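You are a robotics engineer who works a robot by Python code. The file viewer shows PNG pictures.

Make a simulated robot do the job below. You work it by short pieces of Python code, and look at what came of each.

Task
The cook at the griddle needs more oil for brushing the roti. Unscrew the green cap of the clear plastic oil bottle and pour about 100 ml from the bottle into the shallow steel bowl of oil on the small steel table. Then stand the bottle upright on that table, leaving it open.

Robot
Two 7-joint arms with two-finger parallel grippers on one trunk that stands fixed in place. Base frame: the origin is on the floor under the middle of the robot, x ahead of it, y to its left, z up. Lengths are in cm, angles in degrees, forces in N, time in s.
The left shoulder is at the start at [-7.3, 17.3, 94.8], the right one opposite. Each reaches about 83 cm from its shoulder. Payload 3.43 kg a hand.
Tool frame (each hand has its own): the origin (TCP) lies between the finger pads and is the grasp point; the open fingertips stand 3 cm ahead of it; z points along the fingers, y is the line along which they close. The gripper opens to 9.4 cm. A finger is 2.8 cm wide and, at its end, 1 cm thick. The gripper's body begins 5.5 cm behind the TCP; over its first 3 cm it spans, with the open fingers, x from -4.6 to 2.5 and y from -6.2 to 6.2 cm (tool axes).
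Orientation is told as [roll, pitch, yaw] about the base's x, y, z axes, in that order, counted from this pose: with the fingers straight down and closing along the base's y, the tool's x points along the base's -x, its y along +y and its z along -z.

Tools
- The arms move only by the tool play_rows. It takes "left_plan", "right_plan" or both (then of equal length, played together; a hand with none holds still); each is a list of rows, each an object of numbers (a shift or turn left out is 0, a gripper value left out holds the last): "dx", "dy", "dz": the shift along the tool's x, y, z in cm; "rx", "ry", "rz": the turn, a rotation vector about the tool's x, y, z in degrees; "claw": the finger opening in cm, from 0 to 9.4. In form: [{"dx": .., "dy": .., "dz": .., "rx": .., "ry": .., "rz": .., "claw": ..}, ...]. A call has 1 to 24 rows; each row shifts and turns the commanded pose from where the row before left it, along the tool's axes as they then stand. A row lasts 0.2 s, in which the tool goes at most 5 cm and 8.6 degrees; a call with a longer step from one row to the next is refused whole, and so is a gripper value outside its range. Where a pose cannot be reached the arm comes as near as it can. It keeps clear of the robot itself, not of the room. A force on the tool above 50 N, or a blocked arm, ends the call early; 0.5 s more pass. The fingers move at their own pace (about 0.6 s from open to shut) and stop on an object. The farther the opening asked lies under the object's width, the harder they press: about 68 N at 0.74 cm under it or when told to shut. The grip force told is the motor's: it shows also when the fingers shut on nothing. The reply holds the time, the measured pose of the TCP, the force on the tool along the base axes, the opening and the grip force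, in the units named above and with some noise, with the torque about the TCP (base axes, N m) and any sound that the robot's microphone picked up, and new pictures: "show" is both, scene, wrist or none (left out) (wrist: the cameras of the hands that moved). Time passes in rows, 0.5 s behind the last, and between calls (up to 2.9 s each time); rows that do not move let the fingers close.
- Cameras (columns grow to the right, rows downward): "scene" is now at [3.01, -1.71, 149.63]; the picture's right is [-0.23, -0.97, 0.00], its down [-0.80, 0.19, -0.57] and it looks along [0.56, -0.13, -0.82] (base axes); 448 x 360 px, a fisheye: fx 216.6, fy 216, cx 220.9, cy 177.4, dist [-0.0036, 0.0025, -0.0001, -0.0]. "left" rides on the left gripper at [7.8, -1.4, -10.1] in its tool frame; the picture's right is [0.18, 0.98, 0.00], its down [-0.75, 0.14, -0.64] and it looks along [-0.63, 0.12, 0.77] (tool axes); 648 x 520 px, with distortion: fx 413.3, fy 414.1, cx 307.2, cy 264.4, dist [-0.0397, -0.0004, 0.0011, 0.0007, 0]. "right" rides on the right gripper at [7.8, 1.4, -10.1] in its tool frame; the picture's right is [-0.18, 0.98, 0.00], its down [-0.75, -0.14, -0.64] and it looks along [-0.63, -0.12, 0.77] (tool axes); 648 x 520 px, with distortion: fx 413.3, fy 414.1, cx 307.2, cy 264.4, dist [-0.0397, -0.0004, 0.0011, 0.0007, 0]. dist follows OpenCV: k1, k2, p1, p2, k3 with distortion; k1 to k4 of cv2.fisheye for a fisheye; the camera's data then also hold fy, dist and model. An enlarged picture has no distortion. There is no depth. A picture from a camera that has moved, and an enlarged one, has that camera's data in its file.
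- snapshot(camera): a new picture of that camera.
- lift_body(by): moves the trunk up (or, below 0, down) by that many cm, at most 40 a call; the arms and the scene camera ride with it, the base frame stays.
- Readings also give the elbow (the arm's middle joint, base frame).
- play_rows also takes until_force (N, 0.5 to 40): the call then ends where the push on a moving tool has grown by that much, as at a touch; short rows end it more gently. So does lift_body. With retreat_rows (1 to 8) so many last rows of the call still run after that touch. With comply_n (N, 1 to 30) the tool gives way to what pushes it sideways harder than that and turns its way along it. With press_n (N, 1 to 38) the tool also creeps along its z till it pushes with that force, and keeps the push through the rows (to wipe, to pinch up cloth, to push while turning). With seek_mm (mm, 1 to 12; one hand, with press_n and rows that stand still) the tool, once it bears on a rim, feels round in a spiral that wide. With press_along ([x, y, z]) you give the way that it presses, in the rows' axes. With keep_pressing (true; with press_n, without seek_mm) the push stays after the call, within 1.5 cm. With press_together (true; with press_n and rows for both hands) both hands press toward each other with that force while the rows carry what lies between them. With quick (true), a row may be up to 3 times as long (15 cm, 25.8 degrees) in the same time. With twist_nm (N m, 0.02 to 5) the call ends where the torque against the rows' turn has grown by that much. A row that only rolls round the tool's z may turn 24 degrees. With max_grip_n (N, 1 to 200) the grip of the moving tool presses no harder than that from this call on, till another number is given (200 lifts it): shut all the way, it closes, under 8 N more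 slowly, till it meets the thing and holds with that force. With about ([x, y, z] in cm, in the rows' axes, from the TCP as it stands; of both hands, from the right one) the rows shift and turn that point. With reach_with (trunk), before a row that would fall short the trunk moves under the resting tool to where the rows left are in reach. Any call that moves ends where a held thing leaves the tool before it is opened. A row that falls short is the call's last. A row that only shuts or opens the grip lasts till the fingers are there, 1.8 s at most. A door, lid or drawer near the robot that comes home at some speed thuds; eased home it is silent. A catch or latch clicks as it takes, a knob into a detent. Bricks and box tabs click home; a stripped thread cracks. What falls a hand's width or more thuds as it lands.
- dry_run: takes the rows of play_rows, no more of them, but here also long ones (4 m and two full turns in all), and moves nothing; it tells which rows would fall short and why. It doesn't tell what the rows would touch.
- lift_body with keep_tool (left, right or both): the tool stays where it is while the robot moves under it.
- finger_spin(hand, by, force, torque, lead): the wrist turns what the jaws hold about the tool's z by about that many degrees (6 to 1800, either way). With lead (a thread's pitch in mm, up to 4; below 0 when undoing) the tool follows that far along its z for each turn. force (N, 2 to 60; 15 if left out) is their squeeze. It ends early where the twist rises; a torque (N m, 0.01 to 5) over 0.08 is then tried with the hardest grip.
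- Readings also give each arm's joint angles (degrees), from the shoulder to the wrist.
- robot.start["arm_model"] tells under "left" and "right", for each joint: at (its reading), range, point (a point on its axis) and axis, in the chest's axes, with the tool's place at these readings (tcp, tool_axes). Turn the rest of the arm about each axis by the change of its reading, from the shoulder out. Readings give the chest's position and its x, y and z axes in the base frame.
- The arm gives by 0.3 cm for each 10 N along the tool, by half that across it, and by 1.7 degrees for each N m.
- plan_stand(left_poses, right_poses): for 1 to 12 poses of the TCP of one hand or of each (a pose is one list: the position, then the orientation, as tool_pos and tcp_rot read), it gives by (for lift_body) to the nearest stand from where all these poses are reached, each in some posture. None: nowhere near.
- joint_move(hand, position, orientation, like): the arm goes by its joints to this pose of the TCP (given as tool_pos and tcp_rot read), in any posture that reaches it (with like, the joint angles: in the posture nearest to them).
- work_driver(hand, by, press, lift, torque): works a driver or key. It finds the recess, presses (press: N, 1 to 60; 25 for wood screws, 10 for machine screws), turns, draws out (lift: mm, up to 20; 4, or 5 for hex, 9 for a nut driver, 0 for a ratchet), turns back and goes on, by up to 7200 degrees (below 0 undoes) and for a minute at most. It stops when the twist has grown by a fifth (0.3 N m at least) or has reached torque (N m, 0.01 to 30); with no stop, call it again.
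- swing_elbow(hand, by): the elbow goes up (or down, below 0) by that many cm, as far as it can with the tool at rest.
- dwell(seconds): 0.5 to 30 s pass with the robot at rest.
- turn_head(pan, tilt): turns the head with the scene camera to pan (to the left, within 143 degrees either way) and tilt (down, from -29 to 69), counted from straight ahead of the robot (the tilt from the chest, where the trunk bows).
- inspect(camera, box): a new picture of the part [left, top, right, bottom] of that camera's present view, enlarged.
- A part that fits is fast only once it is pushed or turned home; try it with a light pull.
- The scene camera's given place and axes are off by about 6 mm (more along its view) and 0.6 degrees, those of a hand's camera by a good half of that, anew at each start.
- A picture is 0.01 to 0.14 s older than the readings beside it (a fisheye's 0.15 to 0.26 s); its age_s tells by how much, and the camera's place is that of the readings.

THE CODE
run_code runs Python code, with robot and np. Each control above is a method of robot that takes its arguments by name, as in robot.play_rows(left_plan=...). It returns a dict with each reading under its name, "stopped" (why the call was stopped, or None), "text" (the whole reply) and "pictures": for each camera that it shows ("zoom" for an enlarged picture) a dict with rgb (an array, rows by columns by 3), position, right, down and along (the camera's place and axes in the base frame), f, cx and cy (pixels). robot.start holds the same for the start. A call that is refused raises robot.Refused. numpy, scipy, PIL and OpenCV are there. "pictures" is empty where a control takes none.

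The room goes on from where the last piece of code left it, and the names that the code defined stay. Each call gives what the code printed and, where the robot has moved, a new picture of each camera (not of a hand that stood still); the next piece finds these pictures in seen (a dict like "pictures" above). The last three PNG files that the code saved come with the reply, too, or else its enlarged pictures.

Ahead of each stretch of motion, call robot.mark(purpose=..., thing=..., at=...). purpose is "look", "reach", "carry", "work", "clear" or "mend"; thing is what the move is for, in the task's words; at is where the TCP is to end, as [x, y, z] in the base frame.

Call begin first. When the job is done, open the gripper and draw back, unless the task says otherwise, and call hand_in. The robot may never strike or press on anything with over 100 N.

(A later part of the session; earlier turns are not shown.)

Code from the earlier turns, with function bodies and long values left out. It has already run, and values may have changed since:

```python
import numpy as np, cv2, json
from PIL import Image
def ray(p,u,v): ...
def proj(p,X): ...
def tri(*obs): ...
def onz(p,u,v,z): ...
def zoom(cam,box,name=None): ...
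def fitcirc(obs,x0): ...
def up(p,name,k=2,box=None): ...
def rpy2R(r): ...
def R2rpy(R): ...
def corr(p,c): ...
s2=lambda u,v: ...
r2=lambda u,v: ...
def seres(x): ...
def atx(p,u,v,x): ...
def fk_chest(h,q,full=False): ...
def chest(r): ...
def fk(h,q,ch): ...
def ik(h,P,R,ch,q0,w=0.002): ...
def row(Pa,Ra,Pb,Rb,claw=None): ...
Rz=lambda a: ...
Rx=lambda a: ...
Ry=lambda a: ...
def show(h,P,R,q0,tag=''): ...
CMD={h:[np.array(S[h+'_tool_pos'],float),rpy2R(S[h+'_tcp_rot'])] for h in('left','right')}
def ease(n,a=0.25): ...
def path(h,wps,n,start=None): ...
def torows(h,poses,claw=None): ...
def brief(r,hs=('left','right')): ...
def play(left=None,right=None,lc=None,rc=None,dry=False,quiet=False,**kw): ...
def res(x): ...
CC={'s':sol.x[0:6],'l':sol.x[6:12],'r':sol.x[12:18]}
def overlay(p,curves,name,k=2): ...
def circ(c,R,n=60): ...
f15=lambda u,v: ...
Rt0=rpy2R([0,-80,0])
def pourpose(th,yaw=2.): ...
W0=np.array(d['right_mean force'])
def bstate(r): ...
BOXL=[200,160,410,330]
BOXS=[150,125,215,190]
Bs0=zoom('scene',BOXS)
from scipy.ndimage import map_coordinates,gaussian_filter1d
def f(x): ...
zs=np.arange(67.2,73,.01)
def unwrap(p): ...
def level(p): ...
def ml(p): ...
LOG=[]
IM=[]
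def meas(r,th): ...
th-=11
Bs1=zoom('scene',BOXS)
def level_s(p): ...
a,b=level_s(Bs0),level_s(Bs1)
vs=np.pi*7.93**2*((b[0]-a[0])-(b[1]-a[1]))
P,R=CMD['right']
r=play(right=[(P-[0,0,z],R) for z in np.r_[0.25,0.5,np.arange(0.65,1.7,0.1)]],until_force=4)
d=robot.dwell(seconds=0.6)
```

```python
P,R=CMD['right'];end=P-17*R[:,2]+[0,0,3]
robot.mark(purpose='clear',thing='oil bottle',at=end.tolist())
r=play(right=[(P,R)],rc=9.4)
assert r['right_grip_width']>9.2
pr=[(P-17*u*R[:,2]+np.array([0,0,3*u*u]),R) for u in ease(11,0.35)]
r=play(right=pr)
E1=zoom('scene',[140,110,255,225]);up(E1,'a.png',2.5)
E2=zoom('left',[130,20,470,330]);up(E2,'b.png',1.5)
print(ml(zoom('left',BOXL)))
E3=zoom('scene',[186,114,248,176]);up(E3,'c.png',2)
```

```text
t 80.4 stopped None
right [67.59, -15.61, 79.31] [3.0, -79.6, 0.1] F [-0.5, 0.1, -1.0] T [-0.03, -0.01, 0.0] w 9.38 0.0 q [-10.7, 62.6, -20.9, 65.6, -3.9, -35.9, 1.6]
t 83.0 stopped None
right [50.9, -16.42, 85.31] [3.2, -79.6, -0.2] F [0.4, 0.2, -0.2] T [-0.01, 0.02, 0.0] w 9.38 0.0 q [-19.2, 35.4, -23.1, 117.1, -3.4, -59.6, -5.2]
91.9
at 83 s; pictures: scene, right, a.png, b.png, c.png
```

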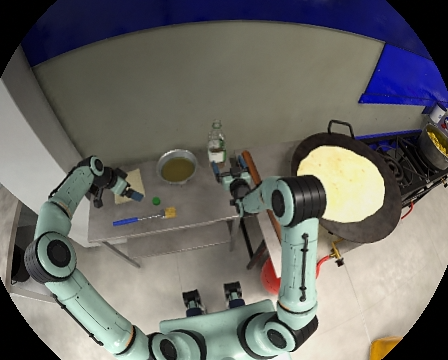

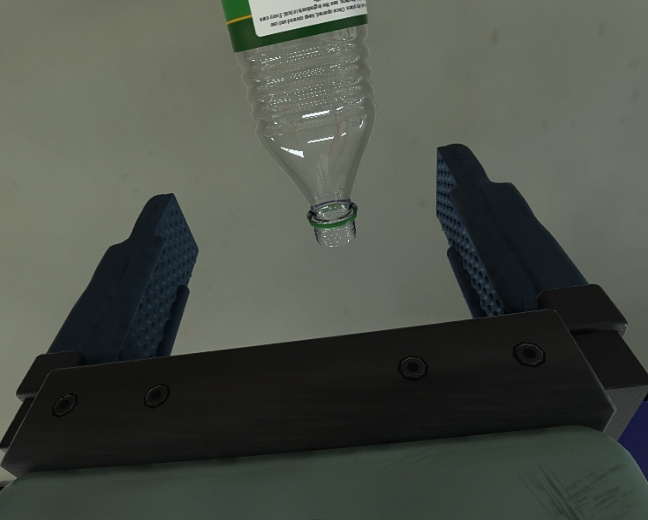

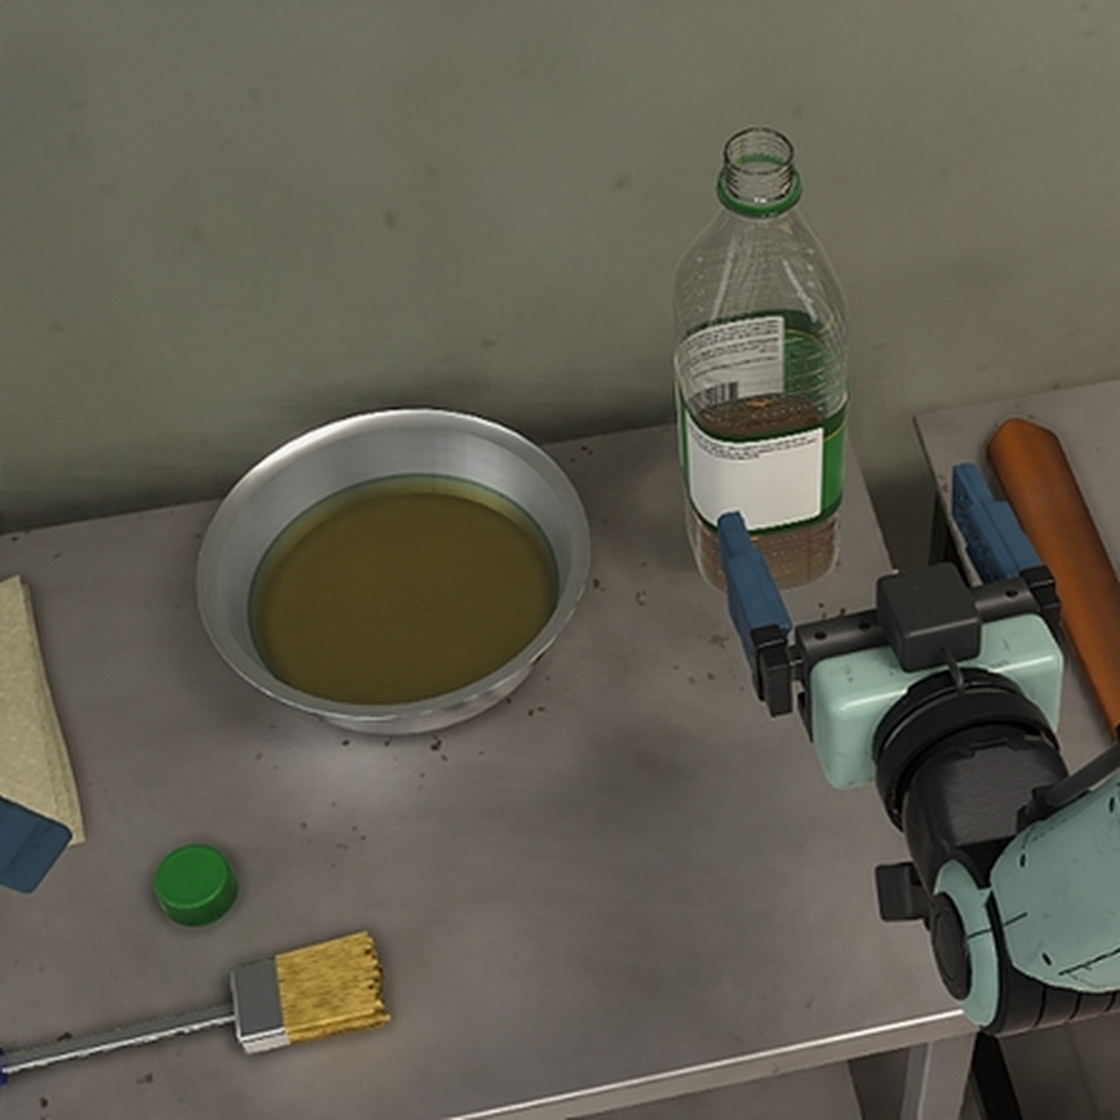

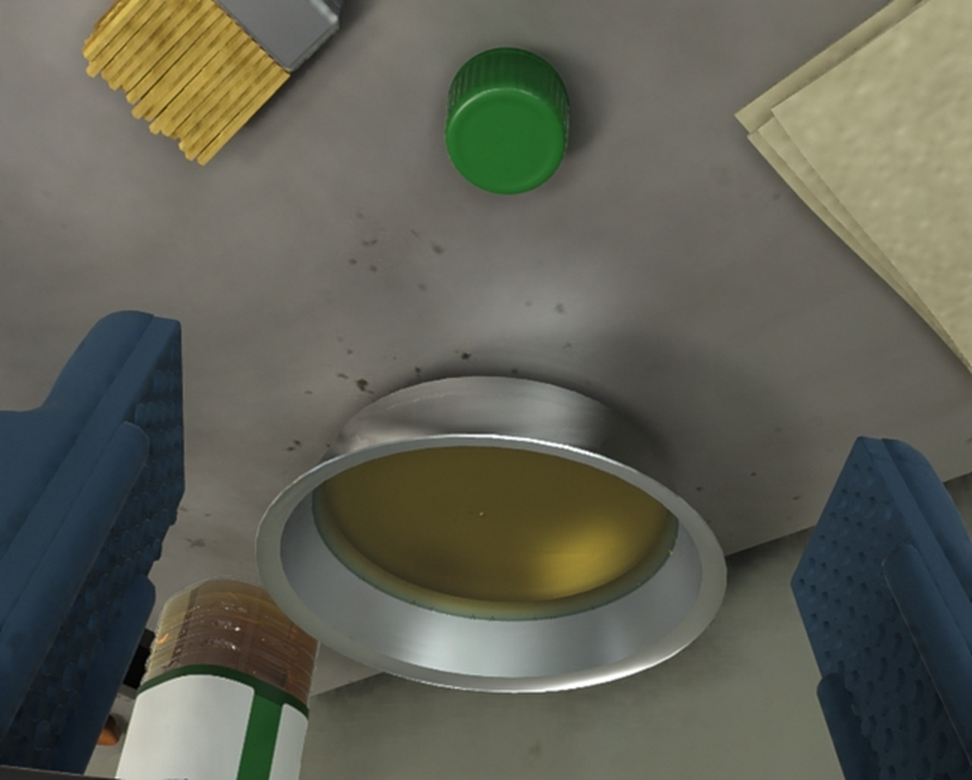

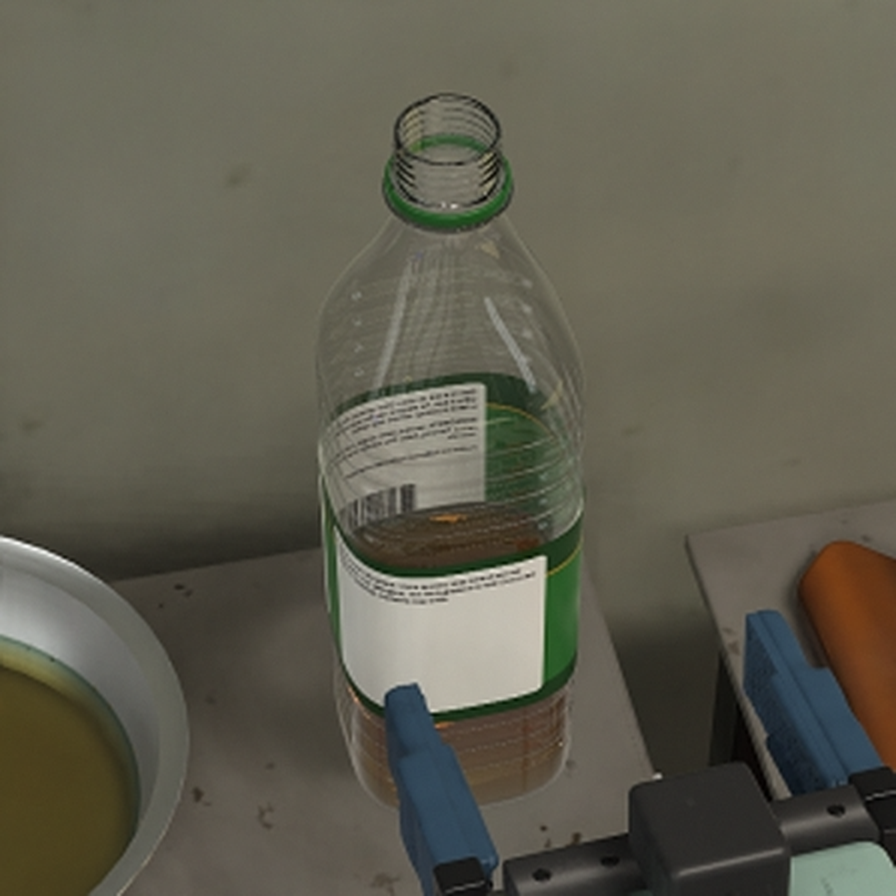

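Request:
hand_in()

```text
Handed in.
```

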